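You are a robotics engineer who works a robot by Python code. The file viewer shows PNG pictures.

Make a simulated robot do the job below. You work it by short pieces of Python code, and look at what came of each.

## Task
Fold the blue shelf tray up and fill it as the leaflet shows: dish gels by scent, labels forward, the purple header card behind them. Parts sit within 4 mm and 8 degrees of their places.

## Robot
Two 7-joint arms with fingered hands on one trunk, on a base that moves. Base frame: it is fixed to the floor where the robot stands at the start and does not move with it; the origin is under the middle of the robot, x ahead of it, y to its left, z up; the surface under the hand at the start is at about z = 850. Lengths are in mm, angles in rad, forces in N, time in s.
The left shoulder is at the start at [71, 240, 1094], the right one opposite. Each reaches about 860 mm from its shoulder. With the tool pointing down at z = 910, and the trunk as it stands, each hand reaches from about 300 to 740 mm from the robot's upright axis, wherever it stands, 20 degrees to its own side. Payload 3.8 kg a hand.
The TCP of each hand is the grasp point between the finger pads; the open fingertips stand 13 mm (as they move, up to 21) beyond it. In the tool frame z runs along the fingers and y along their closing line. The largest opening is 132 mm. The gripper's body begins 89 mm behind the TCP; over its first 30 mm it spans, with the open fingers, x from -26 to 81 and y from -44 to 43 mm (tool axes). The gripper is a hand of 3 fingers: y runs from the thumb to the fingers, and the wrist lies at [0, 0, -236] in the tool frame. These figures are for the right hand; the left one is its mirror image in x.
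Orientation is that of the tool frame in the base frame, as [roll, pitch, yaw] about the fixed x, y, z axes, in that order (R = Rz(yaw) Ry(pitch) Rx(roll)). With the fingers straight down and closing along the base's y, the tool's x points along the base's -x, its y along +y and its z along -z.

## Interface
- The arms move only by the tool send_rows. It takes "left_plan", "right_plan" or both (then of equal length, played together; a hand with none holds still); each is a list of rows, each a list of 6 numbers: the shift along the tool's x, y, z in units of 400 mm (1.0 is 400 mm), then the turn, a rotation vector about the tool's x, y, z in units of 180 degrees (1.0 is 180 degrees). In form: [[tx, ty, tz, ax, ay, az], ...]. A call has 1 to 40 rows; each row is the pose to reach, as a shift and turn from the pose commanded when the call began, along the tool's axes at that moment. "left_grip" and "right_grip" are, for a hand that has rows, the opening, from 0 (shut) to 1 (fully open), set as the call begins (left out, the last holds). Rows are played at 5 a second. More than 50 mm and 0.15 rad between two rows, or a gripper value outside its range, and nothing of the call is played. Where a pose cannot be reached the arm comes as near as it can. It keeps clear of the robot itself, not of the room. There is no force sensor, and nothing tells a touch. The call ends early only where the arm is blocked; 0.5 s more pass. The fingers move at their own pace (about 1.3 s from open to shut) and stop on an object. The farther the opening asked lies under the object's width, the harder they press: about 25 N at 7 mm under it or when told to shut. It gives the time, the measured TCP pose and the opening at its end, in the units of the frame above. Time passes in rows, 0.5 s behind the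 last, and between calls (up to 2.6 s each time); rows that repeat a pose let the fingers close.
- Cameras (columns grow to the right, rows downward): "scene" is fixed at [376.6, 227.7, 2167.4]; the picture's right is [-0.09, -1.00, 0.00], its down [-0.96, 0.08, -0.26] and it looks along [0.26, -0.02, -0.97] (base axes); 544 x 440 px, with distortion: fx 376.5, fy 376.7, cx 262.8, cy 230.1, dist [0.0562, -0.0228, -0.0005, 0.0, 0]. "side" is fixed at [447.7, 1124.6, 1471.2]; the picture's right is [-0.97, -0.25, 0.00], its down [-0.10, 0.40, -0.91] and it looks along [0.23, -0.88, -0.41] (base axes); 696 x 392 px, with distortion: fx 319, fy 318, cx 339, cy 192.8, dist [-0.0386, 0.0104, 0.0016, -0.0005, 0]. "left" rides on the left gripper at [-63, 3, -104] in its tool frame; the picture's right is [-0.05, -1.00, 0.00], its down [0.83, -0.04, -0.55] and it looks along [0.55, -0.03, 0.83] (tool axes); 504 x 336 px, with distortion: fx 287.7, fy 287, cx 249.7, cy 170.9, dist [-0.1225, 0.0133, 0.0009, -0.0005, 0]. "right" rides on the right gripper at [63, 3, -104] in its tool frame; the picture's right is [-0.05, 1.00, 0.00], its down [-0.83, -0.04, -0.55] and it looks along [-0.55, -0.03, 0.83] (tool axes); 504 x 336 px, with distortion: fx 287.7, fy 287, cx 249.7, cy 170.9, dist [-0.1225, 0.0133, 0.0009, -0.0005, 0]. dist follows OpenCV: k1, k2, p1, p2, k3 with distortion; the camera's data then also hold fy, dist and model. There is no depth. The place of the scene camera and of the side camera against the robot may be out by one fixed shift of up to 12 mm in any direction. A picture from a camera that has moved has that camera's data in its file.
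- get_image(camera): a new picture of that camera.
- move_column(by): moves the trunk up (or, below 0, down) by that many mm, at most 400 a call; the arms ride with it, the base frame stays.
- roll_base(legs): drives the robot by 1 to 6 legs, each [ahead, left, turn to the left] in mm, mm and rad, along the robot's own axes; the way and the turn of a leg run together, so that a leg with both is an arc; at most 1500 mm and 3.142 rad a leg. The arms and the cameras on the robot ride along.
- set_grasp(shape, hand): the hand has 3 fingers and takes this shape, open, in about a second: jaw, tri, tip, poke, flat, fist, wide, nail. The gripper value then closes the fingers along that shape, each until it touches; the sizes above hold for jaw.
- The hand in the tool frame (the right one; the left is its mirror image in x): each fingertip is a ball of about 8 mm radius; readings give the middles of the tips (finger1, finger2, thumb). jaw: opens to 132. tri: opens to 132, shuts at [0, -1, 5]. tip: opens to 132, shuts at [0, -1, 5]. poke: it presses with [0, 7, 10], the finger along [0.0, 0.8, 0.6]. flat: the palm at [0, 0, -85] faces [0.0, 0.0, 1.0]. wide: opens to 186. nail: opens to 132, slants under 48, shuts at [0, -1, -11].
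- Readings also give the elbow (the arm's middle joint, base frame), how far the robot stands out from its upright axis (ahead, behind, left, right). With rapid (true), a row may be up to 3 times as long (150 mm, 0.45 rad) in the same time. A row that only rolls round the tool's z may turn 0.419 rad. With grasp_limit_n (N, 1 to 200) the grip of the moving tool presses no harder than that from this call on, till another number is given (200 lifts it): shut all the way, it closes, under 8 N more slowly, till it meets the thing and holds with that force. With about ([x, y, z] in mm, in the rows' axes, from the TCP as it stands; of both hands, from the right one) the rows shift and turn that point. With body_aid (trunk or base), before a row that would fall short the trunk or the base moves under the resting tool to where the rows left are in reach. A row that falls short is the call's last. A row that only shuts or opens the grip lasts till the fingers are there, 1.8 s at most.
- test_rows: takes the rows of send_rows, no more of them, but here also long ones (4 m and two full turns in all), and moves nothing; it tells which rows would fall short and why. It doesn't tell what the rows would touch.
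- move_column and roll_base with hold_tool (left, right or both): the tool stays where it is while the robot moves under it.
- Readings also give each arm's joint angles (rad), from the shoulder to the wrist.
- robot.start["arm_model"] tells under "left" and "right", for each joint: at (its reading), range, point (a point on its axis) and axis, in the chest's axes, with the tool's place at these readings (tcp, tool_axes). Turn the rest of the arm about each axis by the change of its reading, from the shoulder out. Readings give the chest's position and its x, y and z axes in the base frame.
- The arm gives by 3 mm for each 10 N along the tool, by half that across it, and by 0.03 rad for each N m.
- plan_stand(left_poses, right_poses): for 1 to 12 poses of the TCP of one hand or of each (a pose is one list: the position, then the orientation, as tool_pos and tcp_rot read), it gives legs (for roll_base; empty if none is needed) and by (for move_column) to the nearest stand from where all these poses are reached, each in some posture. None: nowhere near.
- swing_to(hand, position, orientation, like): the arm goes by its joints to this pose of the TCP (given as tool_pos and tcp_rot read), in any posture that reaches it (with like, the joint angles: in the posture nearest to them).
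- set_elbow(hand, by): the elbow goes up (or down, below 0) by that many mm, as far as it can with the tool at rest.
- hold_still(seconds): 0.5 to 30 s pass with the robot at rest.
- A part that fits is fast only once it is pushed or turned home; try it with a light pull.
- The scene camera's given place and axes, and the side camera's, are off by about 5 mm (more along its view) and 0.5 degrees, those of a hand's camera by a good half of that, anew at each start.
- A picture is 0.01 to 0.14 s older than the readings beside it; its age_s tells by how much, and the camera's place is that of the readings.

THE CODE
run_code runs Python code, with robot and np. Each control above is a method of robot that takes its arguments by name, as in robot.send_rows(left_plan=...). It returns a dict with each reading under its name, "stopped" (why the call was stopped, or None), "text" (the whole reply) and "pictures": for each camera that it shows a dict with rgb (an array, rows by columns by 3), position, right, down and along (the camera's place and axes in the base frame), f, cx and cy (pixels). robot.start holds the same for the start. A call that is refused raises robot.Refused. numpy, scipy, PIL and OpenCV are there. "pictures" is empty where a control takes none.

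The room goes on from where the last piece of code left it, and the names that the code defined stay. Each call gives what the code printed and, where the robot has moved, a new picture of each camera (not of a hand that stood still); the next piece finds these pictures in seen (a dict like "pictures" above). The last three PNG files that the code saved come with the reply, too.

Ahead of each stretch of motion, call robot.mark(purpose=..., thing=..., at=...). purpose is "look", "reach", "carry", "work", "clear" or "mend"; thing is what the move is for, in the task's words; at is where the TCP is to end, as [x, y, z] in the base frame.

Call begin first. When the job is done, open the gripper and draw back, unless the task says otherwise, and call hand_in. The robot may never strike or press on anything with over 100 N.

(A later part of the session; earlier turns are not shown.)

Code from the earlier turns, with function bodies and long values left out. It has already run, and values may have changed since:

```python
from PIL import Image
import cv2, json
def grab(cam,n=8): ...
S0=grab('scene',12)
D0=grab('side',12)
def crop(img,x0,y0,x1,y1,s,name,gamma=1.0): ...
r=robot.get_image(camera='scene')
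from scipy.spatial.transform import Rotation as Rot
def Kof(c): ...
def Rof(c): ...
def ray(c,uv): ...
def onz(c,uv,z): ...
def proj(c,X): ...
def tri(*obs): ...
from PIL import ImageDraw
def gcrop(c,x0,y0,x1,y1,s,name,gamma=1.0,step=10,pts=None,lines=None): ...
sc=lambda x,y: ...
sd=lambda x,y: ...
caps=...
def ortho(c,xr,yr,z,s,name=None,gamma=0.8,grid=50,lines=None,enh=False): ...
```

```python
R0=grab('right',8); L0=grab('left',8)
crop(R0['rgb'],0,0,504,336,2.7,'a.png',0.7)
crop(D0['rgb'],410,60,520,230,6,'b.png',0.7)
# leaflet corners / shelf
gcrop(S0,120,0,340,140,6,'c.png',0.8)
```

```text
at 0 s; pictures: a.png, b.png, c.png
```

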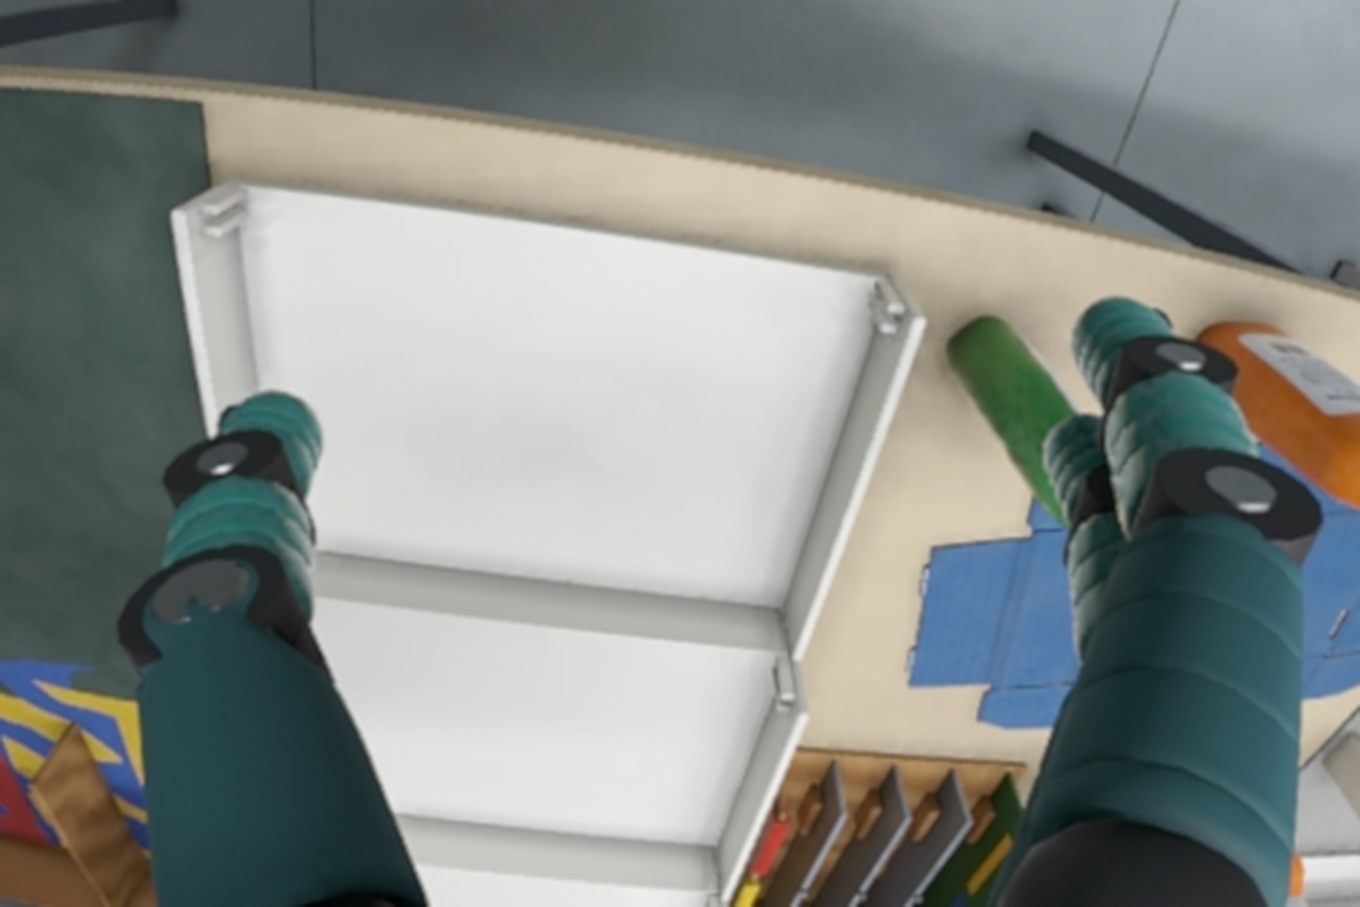

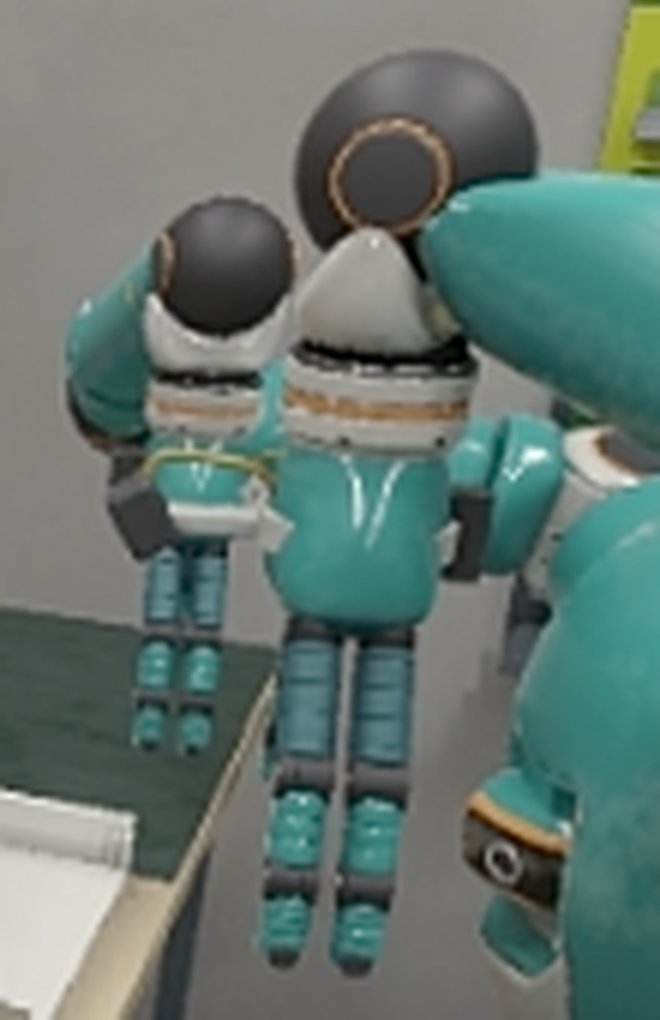

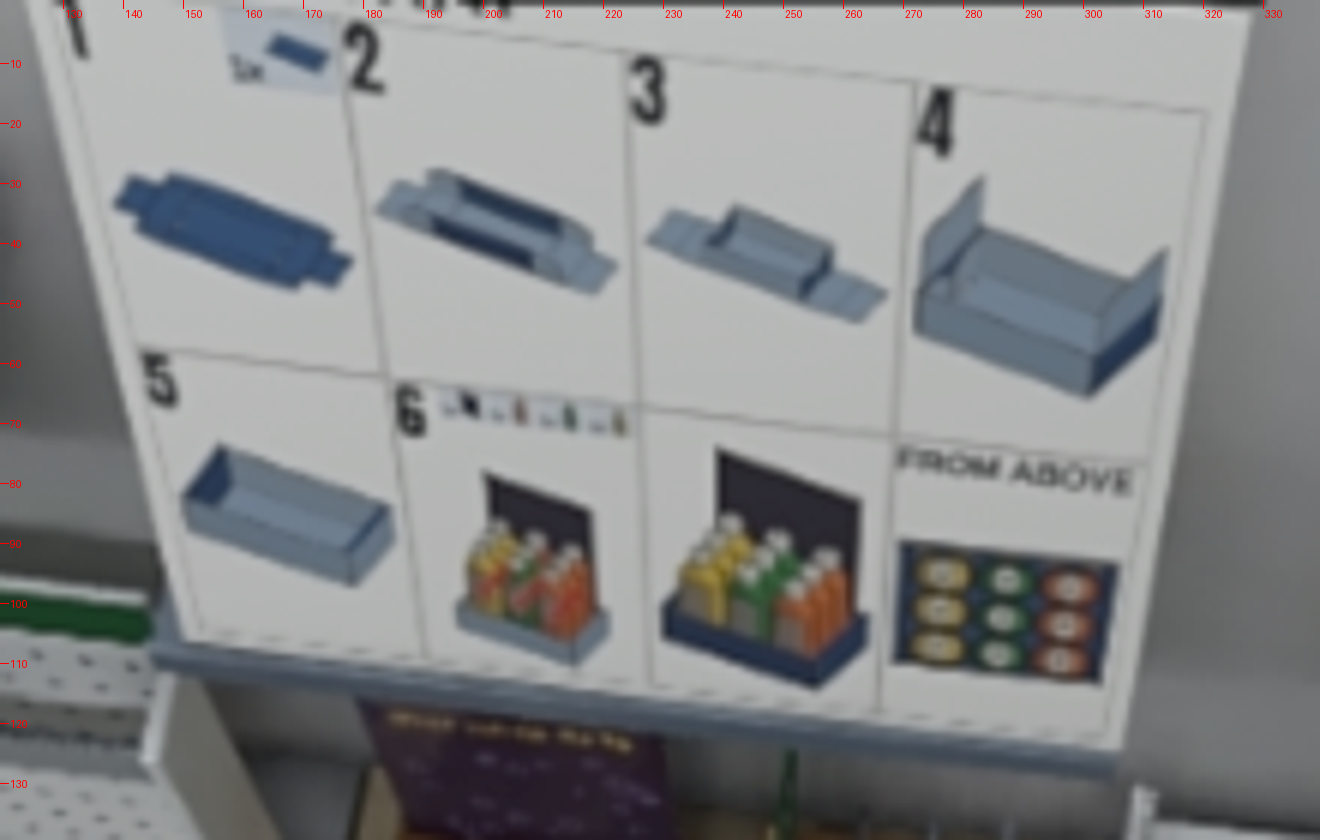

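```python
s6=lambda x,y:((x+.5)/6-.5+120,(y+.5)/6-.5)
d7=lambda x,y:((x+.5)/7-.5+130,(y+.5)/7-.5+10)
for k,a,b in [('leaf BL',(186,640),(447,930)),('leaf BR',(1120,750),(1128,738)),('shelf FL top',(152,652),(430,955)),('shelf FR top',(1114,762),(1135,742)),('leaf TR',(1250,12),(918,122))]:
    print(k,*tri((S0,s6(*a)),(D0,d7(*b))))
s8=lambda x,y:((x+.5)/8-.5+370,(y+.5)/8-.5+130)
print('G_far',*tri((S0,s8(380,328)),(D0,sd(821,72))))
print('green card top front',*tri((S0,sc(560,430)),(D0,sd(640,322))))
print('green card top back',*tri((S0,sc(611,75)),(D0,sd(313,245))))
# leaflet homography: grid lines
src=np.float32([s6(138,348),s6(1147,458),s6(1108,730),s6(200,633)])
und=lambda c,p: cv2.undistortPoints(np.float32(p).reshape(-1,1,2),Kof(c),np.array(c['dist'],float),P=Kof(c)).reshape(-1,2)
Su=cv2.undistort(S0['rgb'],Kof(S0),np.array(S0['dist'],float))
Wd,Hd=1600,560
H=cv2.getPerspectiveTransform(und(S0,src),np.float32([[0,0],[Wd,0],[Wd,Hd],[0,Hd]]))
Image.fromarray((255*(cv2.warpPerspective(Su,H,(Wd,Hd),flags=cv2.INTER_LANCZOS4)/255.)**0.7).astype(np.uint8)).save('a.png')
gcrop(D0,170,165,300,285,9,'b.png',0.7)
gcrop(S0,170,105,260,225,10,'c.png',0.7)
```

```text
leaf BL [ 985.1  477.  1265. ] [2.6, 2.6]
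leaf BR [ 897.7   65.1 1260.5] [3.4, 3.4]
shelf FL top [ 981.9  492.8 1261. ] [3.5, 3.5]
shelf FR top [ 892.7   68.2 1259.2] [3.4, 3.4]
leaf TR [ 996.6   42.7 1546.4] [4.2, 4.2]
G_far [ 846.8 -326.6 1000.2] [2.3, 2.3]
green card top front [ 807.6  259.9 1011.6] [0.5, 0.5]
green card top back [1068.6  209.  1013.4] [7.2, 7.2]
at 0 s; pictures: a.png, b.png, c.png
```

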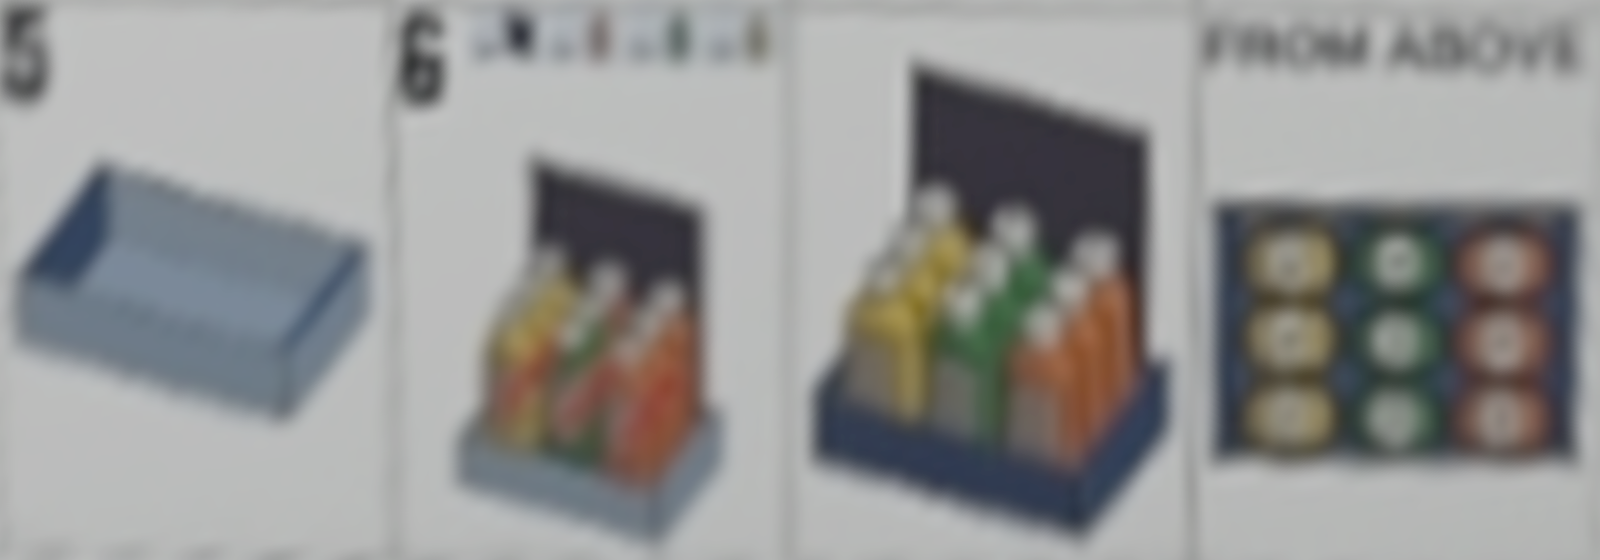

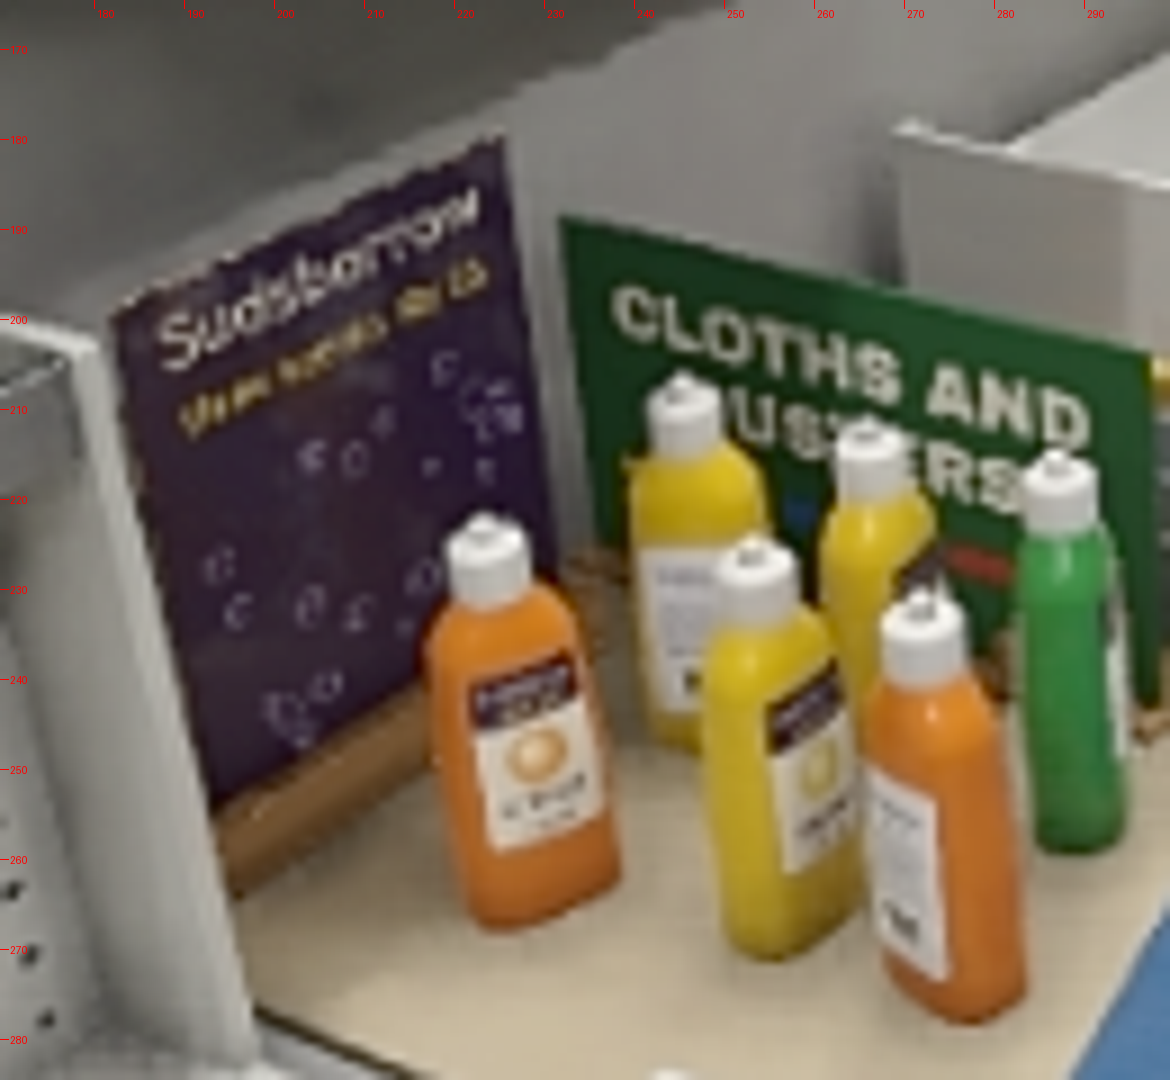

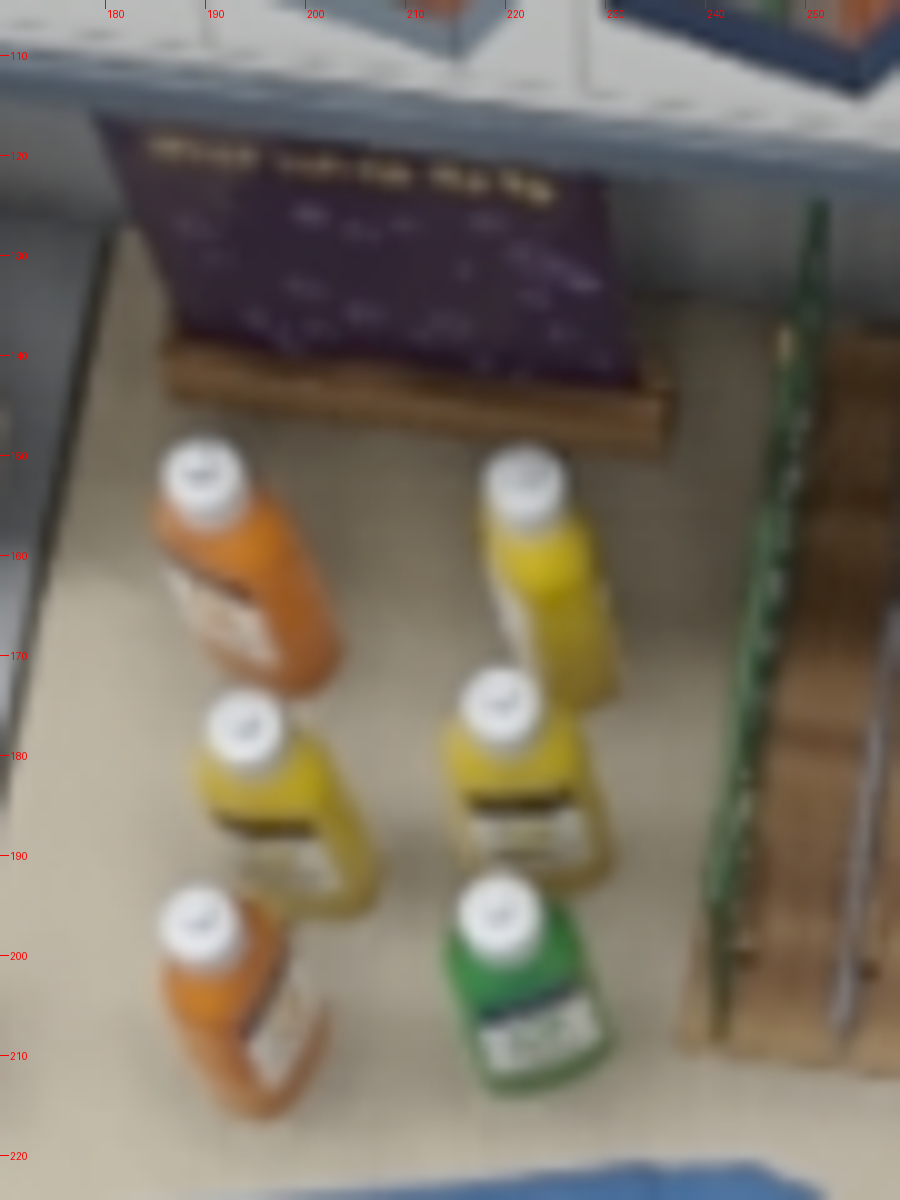

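```python
AM=robot.start['arm_model']; ST=robot.start
def rpy2R(r): return Rot.from_euler('xyz',r).as_matrix()
def R2rpy(R): return Rot.from_matrix(R).as_euler('xyz')
def rv(ax,a):
    ax=np.array(ax,float); ax=ax/np.linalg.norm(ax); K=np.array([[0,-ax[2],ax[1]],[ax[2],0,-ax[0]],[-ax[1],ax[0],0]])
    return np.eye(3)+np.sin(a)*K+(1-np.cos(a))*K@K
def chest(st): return np.array(st['chest position'],float),np.array(st['chest axes'],float).T
def fk(h,q,ch):
    m=AM[h]; R=np.eye(3); t=np.zeros(3); pts=[]; axs=[]
    for i in range(7):
        p=np.array(m['point'][i]); pts.append(R@p+t); axs.append(R@np.array(m['axis'][i]))
        Ri=rv(m['axis'][i],q[i]-m['at'][i]); t=R@(p-Ri@p)+t; R=R@Ri
    c,C=ch
    return c+C@(R@np.array(m['tcp'])+t), C@R@np.array(m['tool_axes']).T, c+np.array(pts)@C.T, np.array(axs)@C.T
for h in ('left','right'):
    p,R,pts,_=fk(h,ST[h+'_joint angles'],chest(ST)); print(h,p,np.round(R2rpy(R),3)); print(pts)
def ik(h,p,R,ch,q0,it=60):
    lo,hi=np.array(AM[h]['range']).T; q=np.array(q0,float)
    for k in range(it):
        pp,RR,pts,axs=fk(h,q,ch)
        e=np.r_[(p-pp)/300,Rot.from_matrix(R@RR.T).as_rotvec()]
        if np.linalg.norm(e)<2e-3: break
        J=np.vstack([np.cross(axs,pp-pts).T/300,axs.T])
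        for _ in range(3):
            dq=J.T@np.linalg.solve(J@J.T+0.004*np.eye(6),e)
            bad=((q<=lo+1e-6)&(dq<0))|((q>=hi-1e-6)&(dq>0))
            if not bad.any(): break
            J[:,bad]=0
        q=np.clip(q+dq*min(1,0.4/max(1e-9,np.abs(dq).max())),lo,hi)
    return q,np.linalg.norm(e),pts
for uv in [(295,385),(330,380),(293,425)]: print('foot',onz(S0,uv,30))
print('belly',onz(S0,(340,395),900))
for uv in [(146.4,305.6),(290,323),(543,357)]: print('edge',onz(S0,uv,857))
```

```text
left [ 343.   451.3 1164.6] [ 3.1 -0.  -3.1]
[[  51.2  173.4 1092.8]
 [  70.1  239.7 1093.9]
 [  68.1  325.1 1139.3]
 [  88.3  517.7 1259. ]
 [ 170.9  513.7 1314.6]
 [ 343.   451.3 1401. ]
 [ 342.9  451.4 1345.9]]
right [ 368.    45.8 1072.3] [-3.1 -0.  -3.1]
[[  51.2 -174.4 1092.8]
 [  79.  -234.2 1113.2]
 [ 174.  -239.4 1131. ]
 [ 394.6 -224.8 1184.8]
 [ 405.5 -136.3 1229.5]
 [ 368.1   46.1 1308.7]
 [ 368.1   46.  1253.8]]
foot [95.8 82.  30. ]
foot [ 104.9 -104.2   30. ]
foot [-89.6 113.   30. ]
belly [170.7   6.1 900. ]
edge [496.9 614.3 857. ]
edge [397.1 134.  857. ]
edge [ 227.8 -667.1  857. ]
at 0 s; pictures: none, as the robot has not moved
```

```python
Rdown=np.array([[-1,0,0],[0,1,0],[0,0,-1.]])
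def Rz(a): return rv([0,0,1],np.radians(a))
def ori(yaw,lean=0,toward=0):
    """fingers down, turned by yaw (0: tool y=+Y); wrist leaned by lean deg toward azimuth 'toward' (deg)"""
    d=np.array([np.cos(np.radians(toward)),np.sin(np.radians(toward)),0])
    return rv(np.cross([0,0,1],d),np.radians(lean))@Rz(yaw)@Rdown
def best(h,p,R,ch,n=25,seed=0,q0=None):
    rng=np.random.default_rng(seed); lo,hi=np.array(AM[h]['range']).T; out=[]
    base=np.array(q0 if q0 is not None else AM[h]['at'])
    for i in range(n):
        q,e,pts=ik(h,np.array(p,float),R,ch,np.clip(base+(rng.normal(0,.5,7) if i else 0),lo,hi))
        if e<5e-3: out.append((min((q-lo).min(),(hi-q).min()),q,pts))
    if not out: return None
    return max(out,key=lambda t:t[0])
def chk(h,p,R,ch,name=''):
    b=best(h,p,R,ch)
    if b is None: print(name,h,'NO'); return
    print(name,h,'margin %.2f'%b[0],np.round(b[1],2).tolist(),'elbow',b[2][3],'wrist',b[2][5])
c0,C0=chest(ST)
for bx in (170,):
    ch=(c0+[bx,385,0],C0)
    chk('left',(555,440,862),ori(90,25,180),ch,'front')
    chk('right',(650,330,868),ori(90,25,-90),ch,'hold')
    chk('left',(675,440,862),ori(90,25,0),ch,'back')
    chk('right',(675,340,862),ori(90,25,0),ch,'back')
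    chk('left',(580,510,885),ori(90,0,0),ch,'ears')
    chk('right',(580,270,885),ori(90,0,0),ch,'ears')
    chk('left',(580,575,862),ori(0,25,90),ch,'end')
    chk('left',(580,575,862),ori(180,25,90),ch,'end180')
    chk('right',(580,200,862),ori(0,25,-90),ch,'end')
    chk('right',(580,200,862),ori(180,25,-90),ch,'end180')
    chk('left',(970,420,990),ori(0,35,180),ch,'bottle back')
    chk('left',(580,440,990),ori(0,35,180),ch,'bottle tray')
print(robot.plan_stand(left_poses=[[555,440,862,*R2rpy(ori(90,25,180))],[675,440,862,*R2rpy(ori(90,25,0))],[580,575,862,*R2rpy(ori(0,25,90))]],right_poses=[[650,330,868,*R2rpy(ori(90,25,-90))],[580,200,862,*R2rpy(ori(0,25,-90))]]))
```

```text
front left margin 0.05 [1.55, 0.71, -1.09, 2.41, -2.17, 1.96, 1.84] elbow [ 542.9  718.2 1011.2] wrist [ 455.   439.9 1076.2]
hold right margin 0.63 [1.46, 0.96, -0.88, 1.89, 1.56, -1.36, -1.97] elbow [ 509.6  -29.  1031.4] wrist [ 650.   230.1 1082.3]
back left margin 0.33 [1.97, 0.63, -1.52, 1.13, -1.08, 1.67, 0.9] elbow [ 571.   654.1 1122. ] wrist [ 774.7  440.  1076.3]
back right margin 0.43 [2.19, 0.56, -1.96, 1.09, 2.43, -1.49, -2.39] elbow [ 566.5  150.6 1176.8] wrist [ 774.9  340.1 1076.2]
ears left margin 0.34 [1.67, 1.05, -1.06, 2.14, -1.56, 1.66, 1.46] elbow [ 517.2  801.  1093. ] wrist [ 579.9  509.9 1121.4]
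ears right margin 0.38 [1.81, 1.06, -1.22, 2.13, 1.62, -1.56, -1.66] elbow [ 522.5  -23.5 1123.2] wrist [ 579.9  270.  1121.4]
end left margin 0.36 [0.87, 1.12, -0.25, 2.16, -1.57, 1.6, -0.58] elbow [392.4 881.7 969.2] wrist [ 580.   674.9 1076.2]
end180 left margin 0.34 [1.05, 1.39, -0.59, 2.17, -1.42, 1.29, 2.54] elbow [ 393.4  907.4 1054.7] wrist [ 580.1  674.8 1076.3]
end right margin 0.35 [0.87, 1.06, -0.22, 2.16, 1.54, -1.65, -0.56] elbow [ 396.7 -102.7  955. ] wrist [ 580.   100.1 1076.3]
end180 right margin 0.35 [0.91, 1.18, -0.33, 2.16, 1.6, -1.52, 2.58] elbow [ 396.3 -119.1  988.8] wrist [ 580.   100.1 1076.3]
bottle back left margin 0.29 [2.08, 0.27, -0.98, 0.33, -2.15, 1.2, -1.05] elbow [ 560.5  534.6 1142.7] wrist [ 833.8  420.3 1183.4]
bottle tray left margin 0.09 [2.09, 0.88, -1.19, 2.42, -1.84, 1.78, 0.4] elbow [ 546.9  720.9 1187.6] wrist [ 444.4  440.  1183.6]
{'stopped': None, 'text': 'legs: [[225.0, 300.0, 0.0]]\nby: -200.0', 'legs': [[225.0, 300.0, 0.0]], 'by': -200.0, 'pictures': {}}
at 0 s; pictures: scene, side
```

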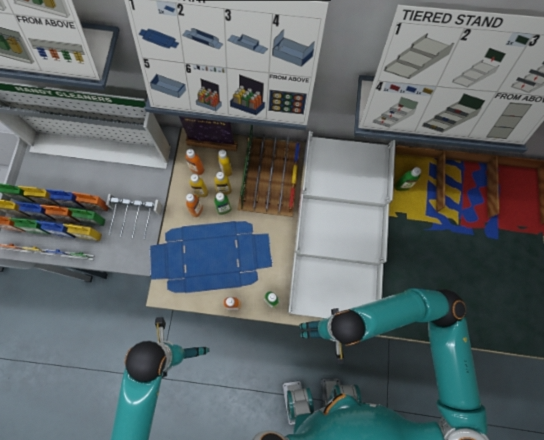

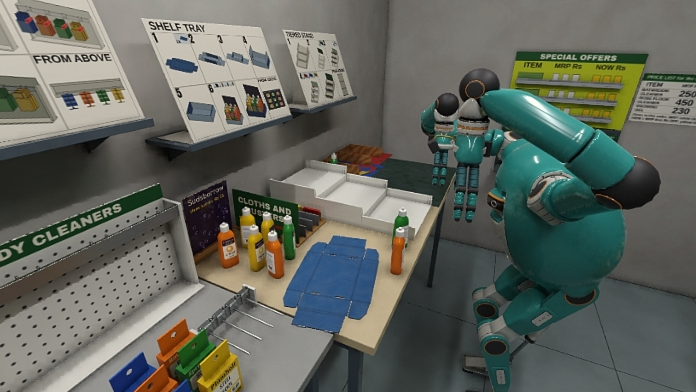

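```python
from scipy.spatial.transform import Slerp
cmd={}; last={'r':ST}
def meas(h,r=None):
    r=r or last['r']; return np.array(r[h+'_tool_pos'],float),rpy2R(r[h+'_tcp_rot'])
def sync(*hs):
    for h in hs or ('left','right'): cmd[h]=meas(h)
def rep(r,hs=('left','right')):
    last['r']=r
    print('t',r['time_s'],'stopped',r['stopped'])
    for h in hs:
        p,R=meas(h,r); e=p-cmd[h][0]; a=Rot.from_matrix(R@cmd[h][1].T).as_rotvec()
        print(' ',h,p,'err',e,'rot',np.round(np.degrees(a),1),'gap',r[h+'_finger_gap'],'q',[round(x,2) for x in r[h+'_joint angles']],'elb',r[h+'_elbow'])
def rows(h,L):
    p0,R0_=cmd[h]
    return [list(map(float,np.r_[R0_.T@(p-p0)/400,Rot.from_matrix(R0_.T@R).as_rotvec()/np.pi])) for p,R in L]
def pad(L,n): return L+[L[-1]]*(n-len(L))
def play(left=None,right=None,lg=None,rg=None,test=False,quiet=False,**kw):
    n=max(len(left or []),len(right or [])); a={}
    assert n<=40,n
    if left: left=pad(left,n); a['left_plan']=rows('left',left)
    if right: right=pad(right,n); a['right_plan']=rows('right',right)
    if test:
        r=robot.test_rows(**a); print(r['text']); return r
    if lg is not None: a['left_grip']=float(lg)
    if rg is not None: a['right_grip']=float(rg)
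    r=robot.send_rows(**a,**kw)
    if left: cmd['left']=left[-1]
    if right: cmd['right']=right[-1]
    if quiet and not r['stopped']: last['r']=r
    else: rep(r,[h for h,L in (('left',left),('right',right)) if L])
    if r['stopped']: print(r['text'])
    return r
def path(h,wps,v=35,w=0.12,n=None,ease=True,start=None,rnd=25):
    """rows through waypoints (p,R), corners rounded by about rnd mm, eased at both ends"""
    W=[start or cmd[h]]+[(np.array(p,float),R) for p,R in wps]
    Ps=[];Rs=[]
    for (p0,A),(p1,B) in zip(W[:-1],W[1:]):
        r_=Rot.from_matrix(A.T@B).as_rotvec(); d=max(np.linalg.norm(p1-p0),np.linalg.norm(r_)*v/w); m=max(1,int(d))
        for t in np.arange(m)/m: Ps.append(p0+t*(p1-p0)); Rs.append(A@Rot.from_rotvec(r_*t).as_matrix())
    Ps.append(W[-1][0]); Rs.append(W[-1][1]); Ps=np.array(Ps); Rs=np.array(Rs); N=len(Ps)
    if len(W)>2 and rnd:
        P2=Ps.copy();R2=Rs.copy()
        for i in range(N):
            k=int(min(rnd,i,N-1-i)); P2[i]=Ps[i-k:i+k+1].mean(0); u,s,vt=np.linalg.svd(Rs[i-k:i+k+1].mean(0)); R2[i]=u@vt
        Ps,Rs=P2,R2
    if n is None: n=max(1,int(np.ceil((N-1)/v))+(2 if ease and N>2*v else 0))
    if ease and n>3:
        sp=np.minimum(1,np.minimum(np.arange(n)+1,np.arange(n)[::-1]+0.6)/2.5)
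    else: sp=np.ones(n)
    s=np.cumsum(sp)/sp.sum()*(N-1); out=[]
    for x in s:
        i=min(int(x),N-2); f=x-i
        out.append((Ps[i]+f*(Ps[i+1]-Ps[i]),Rs[i]@Rot.from_rotvec(f*Rot.from_matrix(Rs[i].T@Rs[i+1]).as_rotvec()).as_matrix()))
    return out
sync()
robot.mark(purpose='reach',thing='blue shelf tray',at=[480,822,1163])
r=robot.roll_base(legs=[[135,370,0]]); last['r']=r; sync(); print(r['text'])
```

```text
time_s: 4.1
left_tool_pos: [469.6, 824.5, 1164.8]
left_tcp_rot: [3.141, 0.0, -3.126]
left_finger_gap: 131.7
left_shape: jaw
left_fingertips: [[-12.3, 74.4, 4.6], [12.4, 74.0, 5.0], [-0.2, -74.8, 4.4]]
left_joint angles: [0.981, 2.126, -0.042, 1.662, -0.972, 2.011, -1.223]
left_elbow: [212.8, 887.0, 1259.6]
right_tool_pos: [500.6, 417.7, 1072.3]
right_tcp_rot: [-3.14, 0.0, -3.128]
right_finger_gap: 132.1
right_shape: jaw
right_fingertips: [[11.4, 73.5, 4.7], [-12.1, 73.8, 4.9], [0.0, -74.9, 3.8]]
right_joint angles: [2.136, 0.52, -0.88, 1.73, 1.845, -1.974, 0.202]
right_elbow: [529.0, 147.5, 1183.8]
trunk travel left (down, up): [-400.0, 82.0]
robot x, y, heading: [134.3, 365.5, 0.015]
stands out: [458.0, 280.0, 592.0, 306.0]
chest position: [167.0, 367.8, 1100.8]
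chest axes: [[0.9147, 0.0122, -0.4041], [-0.0134, 0.9999, -0.0003], [0.404, 0.0057, 0.9147]]
at 4 s; pictures: scene, right, left, side
```

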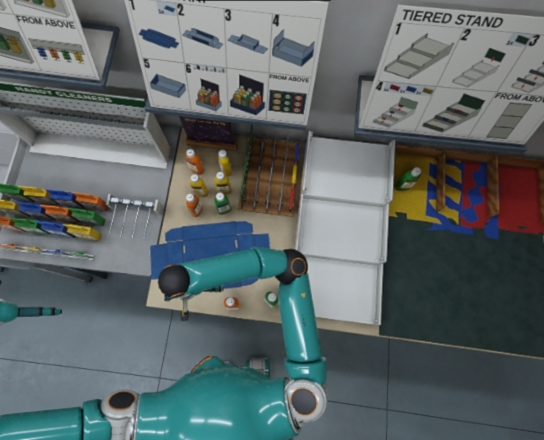

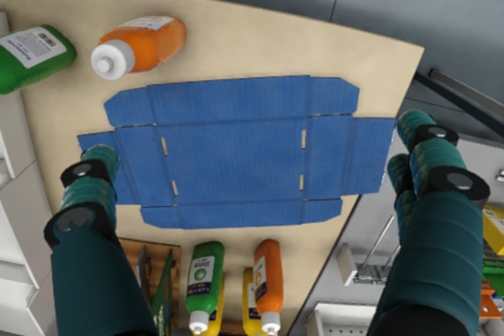

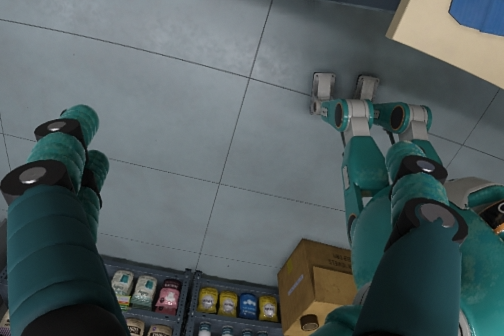

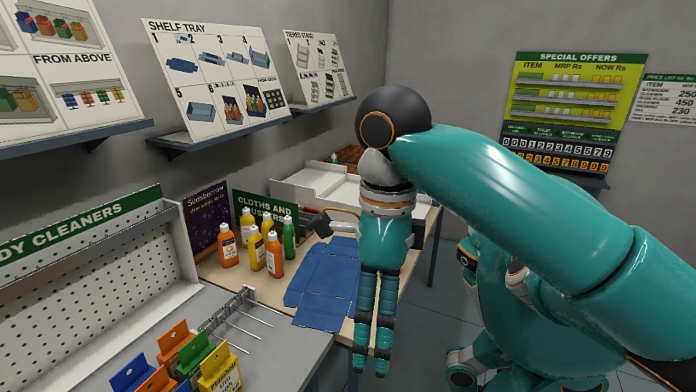

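```python
R1=grab('right',10); L1=grab('left',6); D1=grab('side',10); S1=grab('scene',6)
gcrop(R1,60,0,440,336,3.5,'a.png',0.75,step=20)
ortho(R1,(500,800),(150,630),853,2.8,'b.png')
gcrop(D1,335,250,425,392,9,'c.png',0.6)
```

```text
at 4 s; pictures: a.png, b.png, c.png
```

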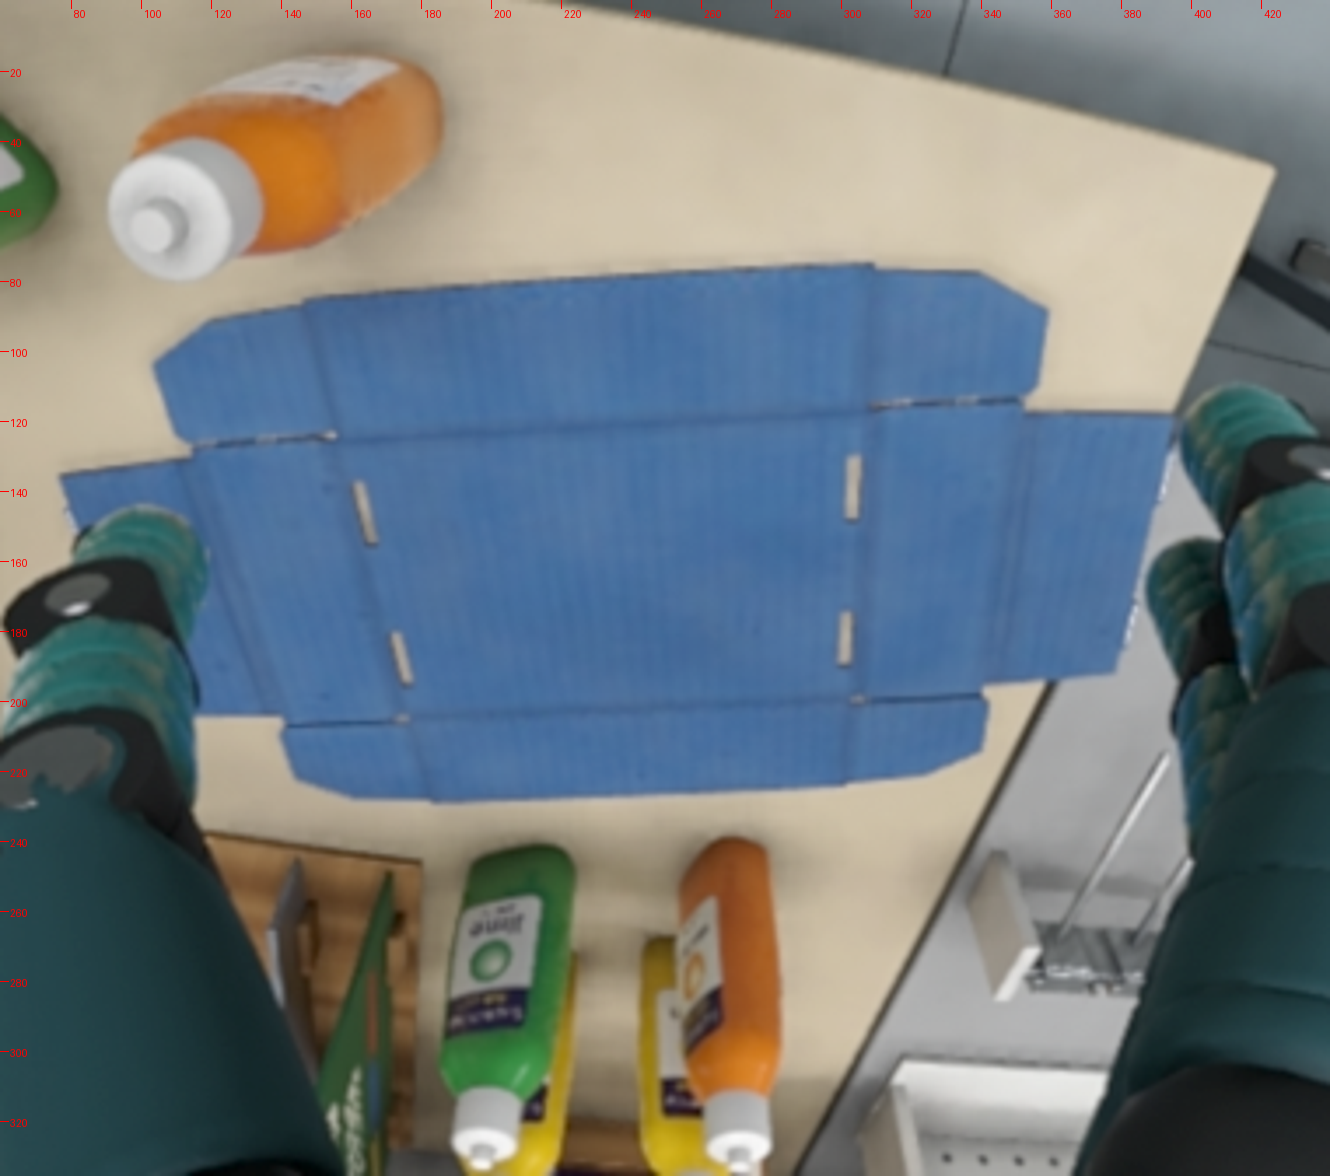

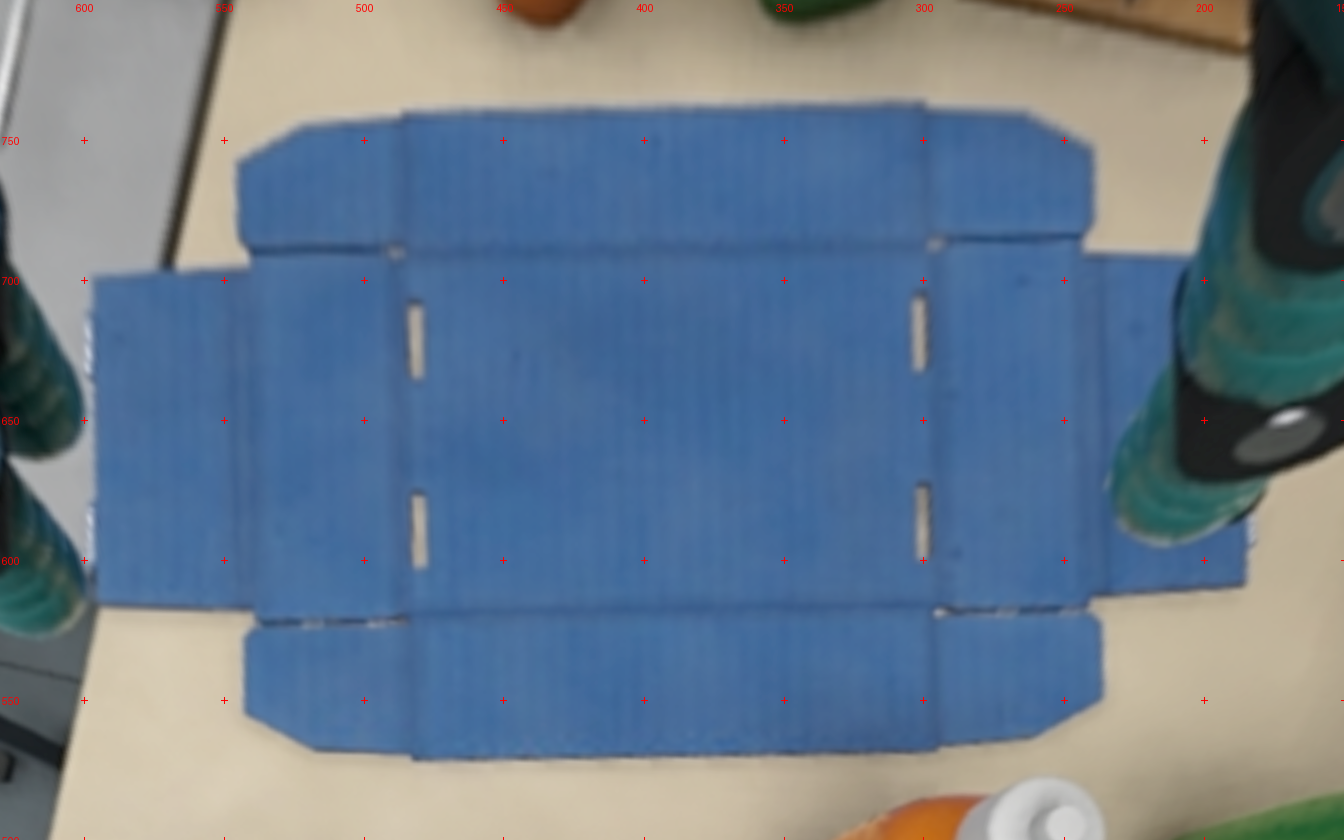

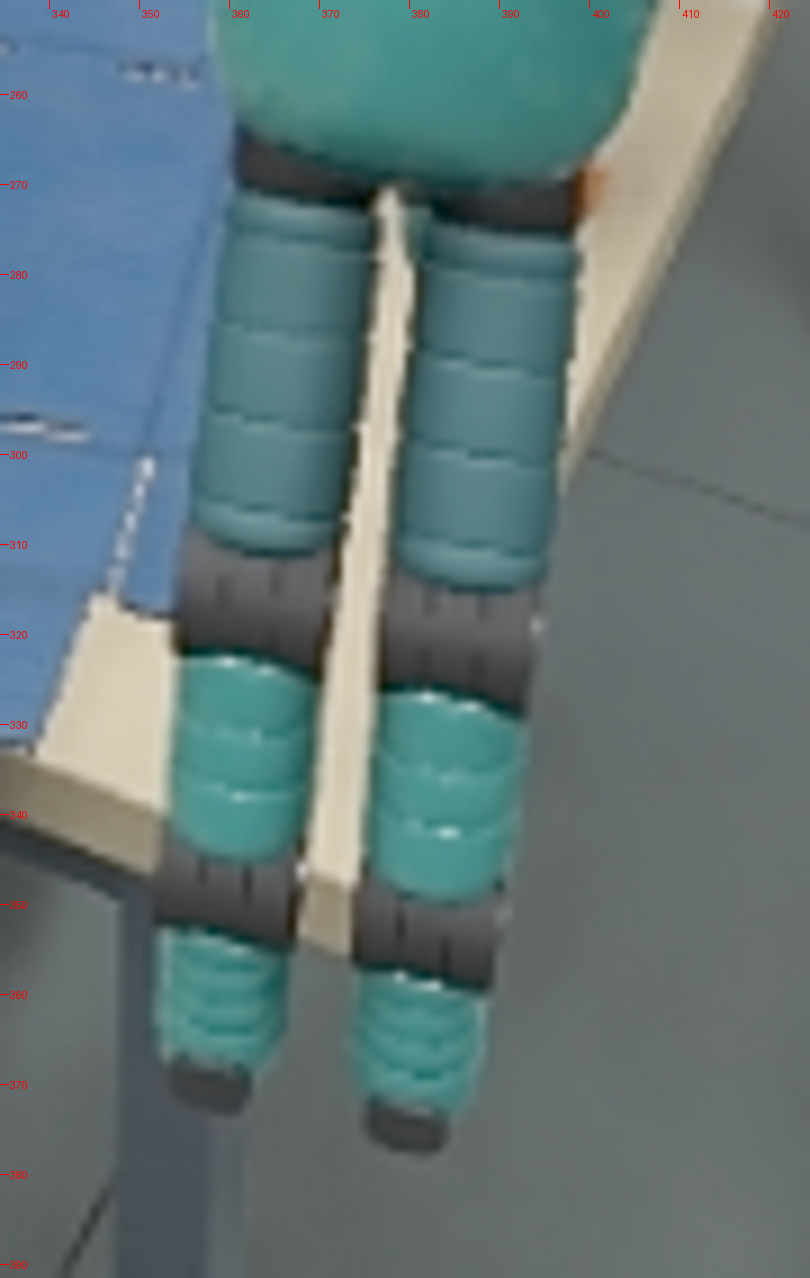

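```python
robot.mark(purpose='reach',thing='front wall of the blue shelf tray',at=[545,445,925])
r=robot.set_grasp(shape='nail',hand='left'); last['r']=r; print(r['left_fingertips'],r['left_finger_gap'])
TY=1.0
Lp=path('left',[((520,520,1010),ori(70,14,180)),((545,447,925),ori(90+TY,20,180))],v=38,w=0.13,rnd=60)
Rp=path('right',[((600,375,1040),ori(45)),((647,340,925),ori(90+TY))],n=len(Lp),rnd=60)
print(len(Lp))
play(Lp,Rp,test=True)
```

```text
[[-12.3, 74.4, 4.6], [12.4, 74.0, 5.0], [-0.2, -74.8, 4.4]] 131.7
15
left hand would fall short: row 13, 14, 15 (row 13: joint 2 at its end (1 is at the shoulder); short by 38.0 mm and 0.122 rad; no clear posture reaches the last pose from here; it does with the base -100.0 mm ahead and 0.0 to the left; it does with the tool turned by [0.0, -0.262, 0.0] rad about the base axes; with body_aid the robot looks for a place from which the rows are in reach)
left fingertips at the last pose, as now bent (base frame): [[477.0, 456.0, 895.0], [477.0, 432.0, 895.0], [617.0, 447.0, 947.0]]
right fingertips at the last pose, as now bent (base frame): [[573.0, 327.0, 920.0], [573.0, 351.0, 920.0], [722.0, 342.0, 921.0]]
at 5 s; pictures: scene, side
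```

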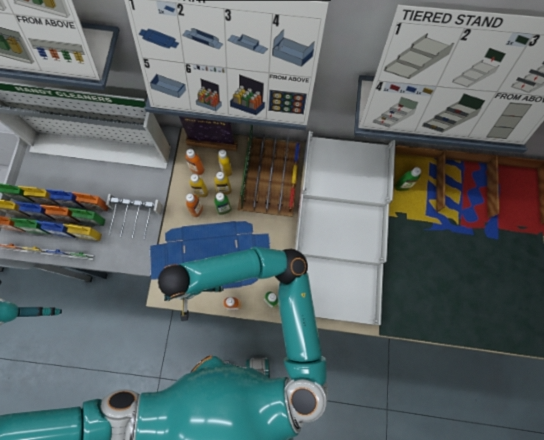

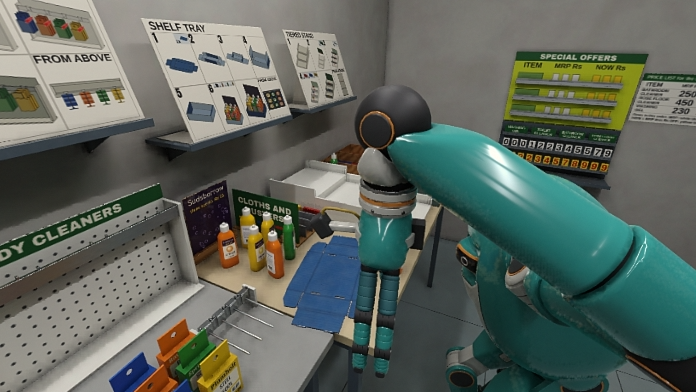

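```python
def manifold(h,p,R,ch,n=120,seed=1):
    rng=np.random.default_rng(seed); lo,hi=np.array(AM[h]['range']).T; out=[]
    for i in range(n):
        q,e,pts=ik(h,np.array(p,float),R,ch,rng.uniform(lo,hi),it=50)
        if e<5e-3: out.append((min((q-lo).min(),(hi-q).min()),q,pts))
    return out
def showm(h,p,R,ch,n=80):
    M=manifold(h,p,R,ch,n); M.sort(key=lambda t:(t[1][5]>0,t[2][3][2])); prev=None
    for m,q,pts in M:
        if prev is None or np.abs(q-prev).max()>0.25: print('  m %.2f'%m,np.round(q,2).tolist(),'elb',pts[3]); prev=q
ch=chest(last['r'])
for z in (925,855):
    print(z); showm('left',(545,447,z),ori(91,20,180),ch)
for z,lean in ((900,20),(880,20),(855,20),(925,30),(900,30),(900,10)):
    Lp=path('left',[((520,520,1010),ori(70,14,180)),((545,447,z),ori(90+TY,lean,180))],v=38,w=0.13,rnd=60)
    print(z,lean,robot.test_rows(left_plan=rows('left',Lp))['text'].split('\n')[0])
```

```text
925
  m 0.06 [1.63, 0.81, -0.88, 2.32, 1.26, -1.95, -1.43] elb [ 504.2  728.6 1055. ]
  m 0.19 [1.88, 0.94, -1.16, 2.33, 1.35, -1.68, -1.36] elb [ 501.   743.4 1132.2]
  m 0.18 [2.23, 1.01, -1.56, 2.33, 1.44, -1.37, -1.3] elb [ 483.8  736.2 1221.9]
  m 0.07 [2.89, 0.77, -2.32, 2.32, 1.61, -0.69, -1.26] elb [ 410.4  638.3 1370.6]
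  m 0.00 [1.59, 0.77, -0.83, 2.32, -1.91, 2.0, 1.69] elb [ 503.4  722.7 1038.4]
  m 0.18 [2.33, 1.0, -1.67, 2.33, -1.69, 1.28, 1.85] elb [ 477.1  729.1 1245.4]
  m 0.19 [2.66, 0.92, -2.05, 2.33, -1.61, 0.97, 1.88] elb [ 445.   689.3 1321.3]
  m 0.00 [2.97, 0.7, -2.4, 2.31, -1.48, 0.59, 1.87] elb [ 396.   615.3 1384.6]
855
  m 0.05 [1.4, 0.74, -0.9, 2.32, 0.99, -1.96, -1.52] elb [481.7 729.5 980.5]
  m 0.19 [1.63, 0.87, -1.16, 2.33, 1.1, -1.72, -1.38] elb [ 497.6  743.4 1055.2]
  m 0.18 [2.05, 0.94, -1.62, 2.33, 1.21, -1.36, -1.22] elb [ 502.5  728.9 1169.2]
  m 0.20 [2.73, 0.64, -2.36, 2.31, 1.27, -0.65, -0.94] elb [ 453.2  604.6 1331. ]
  m 0.03 [2.89, 0.44, -2.54, 2.3, 1.21, -0.4, -0.77] elb [ 420.4  540.7 1357.8]
  m 0.01 [1.37, 0.71, -0.87, 2.32, -2.18, 1.99, 1.59] elb [478.  725.1 968.2]
  m 0.19 [1.63, 0.87, -1.16, 2.33, -2.04, 1.73, 1.76] elb [ 497.5  743.3 1054.2]
  m 0.18 [2.12, 0.93, -1.69, 2.33, -1.92, 1.3, 1.94] elb [ 501.2  722.7 1186.5]
  m 0.19 [2.58, 0.76, -2.2, 2.32, -1.87, 0.84, 2.12] elb [ 473.4  648.  1298.2]
  m 0.08 [2.84, 0.51, -2.49, 2.31, -1.91, 0.48, 2.31] elb [ 431.5  561.6 1351.4]
900 20 left hand would fall short: row 12, 13, 14, 15 (row 12: the arm would meet the other arm; short by 22.0 mm and 0.07 rad; the last pose is in reach with the trunk moved by 50.0 mm; with body_aid the robot looks for a place from which the rows are in reach)
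880 20 left hand would fall short: row 12, 13, 14, 15, 16 (row 12: the arm would meet the other arm; short by 4.0 mm and 0.017 rad; the last pose is in reach with the trunk moved by 50.0 mm; with body_aid the robot looks for a place from which the rows are in reach)
855 20 left hand would fall short: row 12, 13, 14, 15, 16 (row 12: the arm would meet the other arm; short by 20.0 mm and 0.052 rad; the last pose is in reach with the trunk moved by 50.0 mm; with body_aid the robot looks for a place from which the rows are in reach)
925 30 left hand would fall short: row 12, 13, 14, 15 (row 12: joint 2 at its end (1 is at the shoulder); short by 8.0 mm and 0.035 rad; another posture of the arm reaches the last pose; with body_aid the robot looks for a place from which the rows are in reach)
900 30 left hand would fall short: row 12, 13, 14, 15 (row 12: the arm would meet the other arm; short by 16.0 mm and 0.052 rad; another posture of the arm reaches the last pose; with body_aid the robot looks for a place from which the rows are in reach)
900 10 left hand would fall short: row 12, 13, 14, 15 (row 12: the arm would meet the other arm; short by 30.0 mm and 0.087 rad; the last pose is in reach with the trunk moved by 50.0 mm; with body_aid the robot looks for a place from which the rows are in reach)
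at 5 s; pictures: scene, side
```

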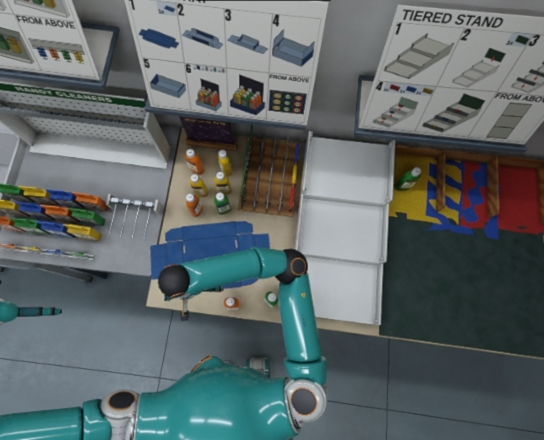

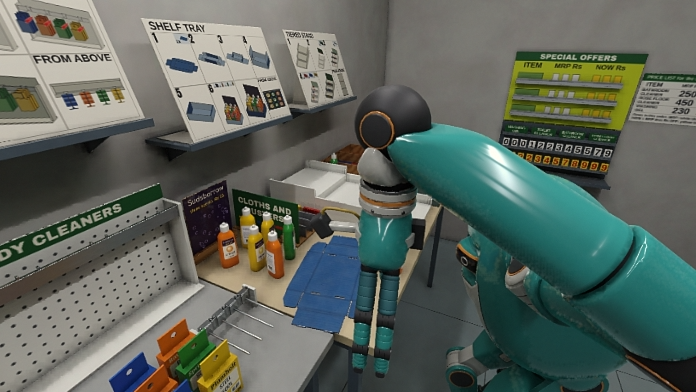

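```python
for wp in [((520,760,1000),ori(30,10,180)),((530,700,1000),ori(40,10,180)),((560,700,1020),ori(40,10,180)),((500,800,960),ori(30,10,180))]:
  for yy in (560,447):
    Lp=path('left',[wp,((545,yy,915),ori(90+TY,20,180))],v=38,w=0.13,rnd=60)
    Rp=path('right',[((600,375,1040),ori(45)),((647,340,925),ori(90+TY))],n=12,rnd=60)
    print(wp[0],yy,len(Lp),robot.test_rows(left_plan=rows('left',Lp),right_plan=rows('right',pad(Rp,len(Lp))))['text'].split('\n')[0])
```

```text
(520, 760, 1000) 560 16 every row is in reach
(520, 760, 1000) 447 16 left hand would fall short: row 14, 15, 16 (row 14: joint 2 at its end (1 is at the shoulder); short by 25.0 mm and 0.087 rad; the last pose is in reach with the trunk moved by -100.0 mm; with body_aid the robot looks for a place from which the rows are in reach)
(530, 700, 1000) 560 15 every row is in reach
(530, 700, 1000) 447 15 left hand would fall short: row 13, 14, 15 (row 13: joint 2 at its end (1 is at the shoulder); short by 25.0 mm and 0.087 rad; the last pose is in reach with the trunk moved by -100.0 mm; with body_aid the robot looks for a place from which the rows are in reach)
(560, 700, 1020) 560 15 every row is in reach
(560, 700, 1020) 447 15 left hand would fall short: row 13, 14, 15 (row 13: joint 2 at its end (1 is at the shoulder); short by 26.0 mm and 0.07 rad; the last pose is in reach with the trunk moved by -100.0 mm; with body_aid the robot looks for a place from which the rows are in reach)
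(500, 800, 960) 560 16 every row is in reach
(500, 800, 960) 447 17 every row is in reach
at 5 s; pictures: scene, side
```

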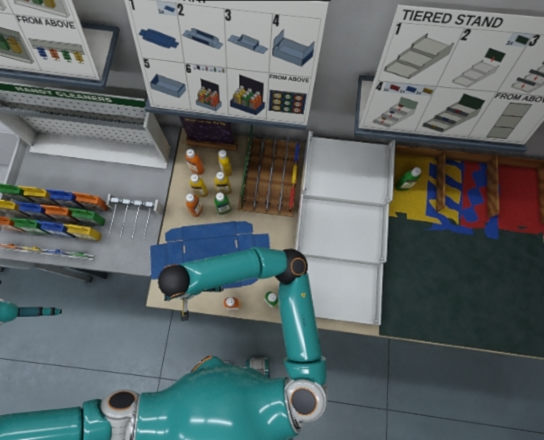

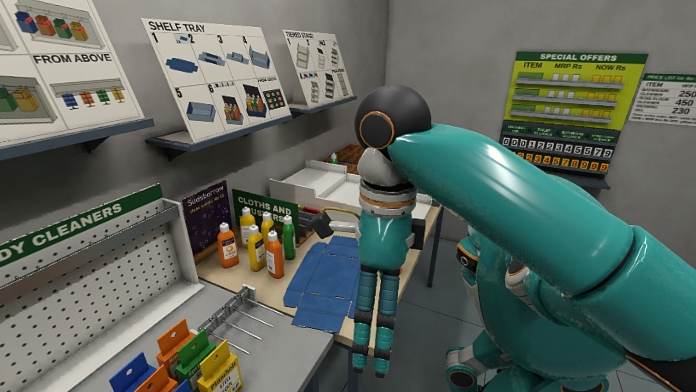

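```python
Lp=path('left',[((500,800,960),ori(30,10,180)),((545,447,915),ori(90+TY,20,180))],v=38,w=0.13,rnd=60)
Rp=path('right',[((600,375,1040),ori(45)),((647,340,915),ori(90+TY))],n=12,rnd=60)
r=play(Lp,Rp,lg=0.30,rg=0.21)
print(r['left_fingertips'],r['right_fingertips'],r['chest position'])
```

```text
Traceback (most recent call last):
  File "code14", line 4, in <module>
    r=play(Lp,Rp,lg=0.30,rg=0.21)
  File "code9", line 27, in play
    r=robot.send_rows(**a,**kw)
Refused: row 3 steps farther than a row can; nothing moved
at 5 s; pictures: scene, side
```

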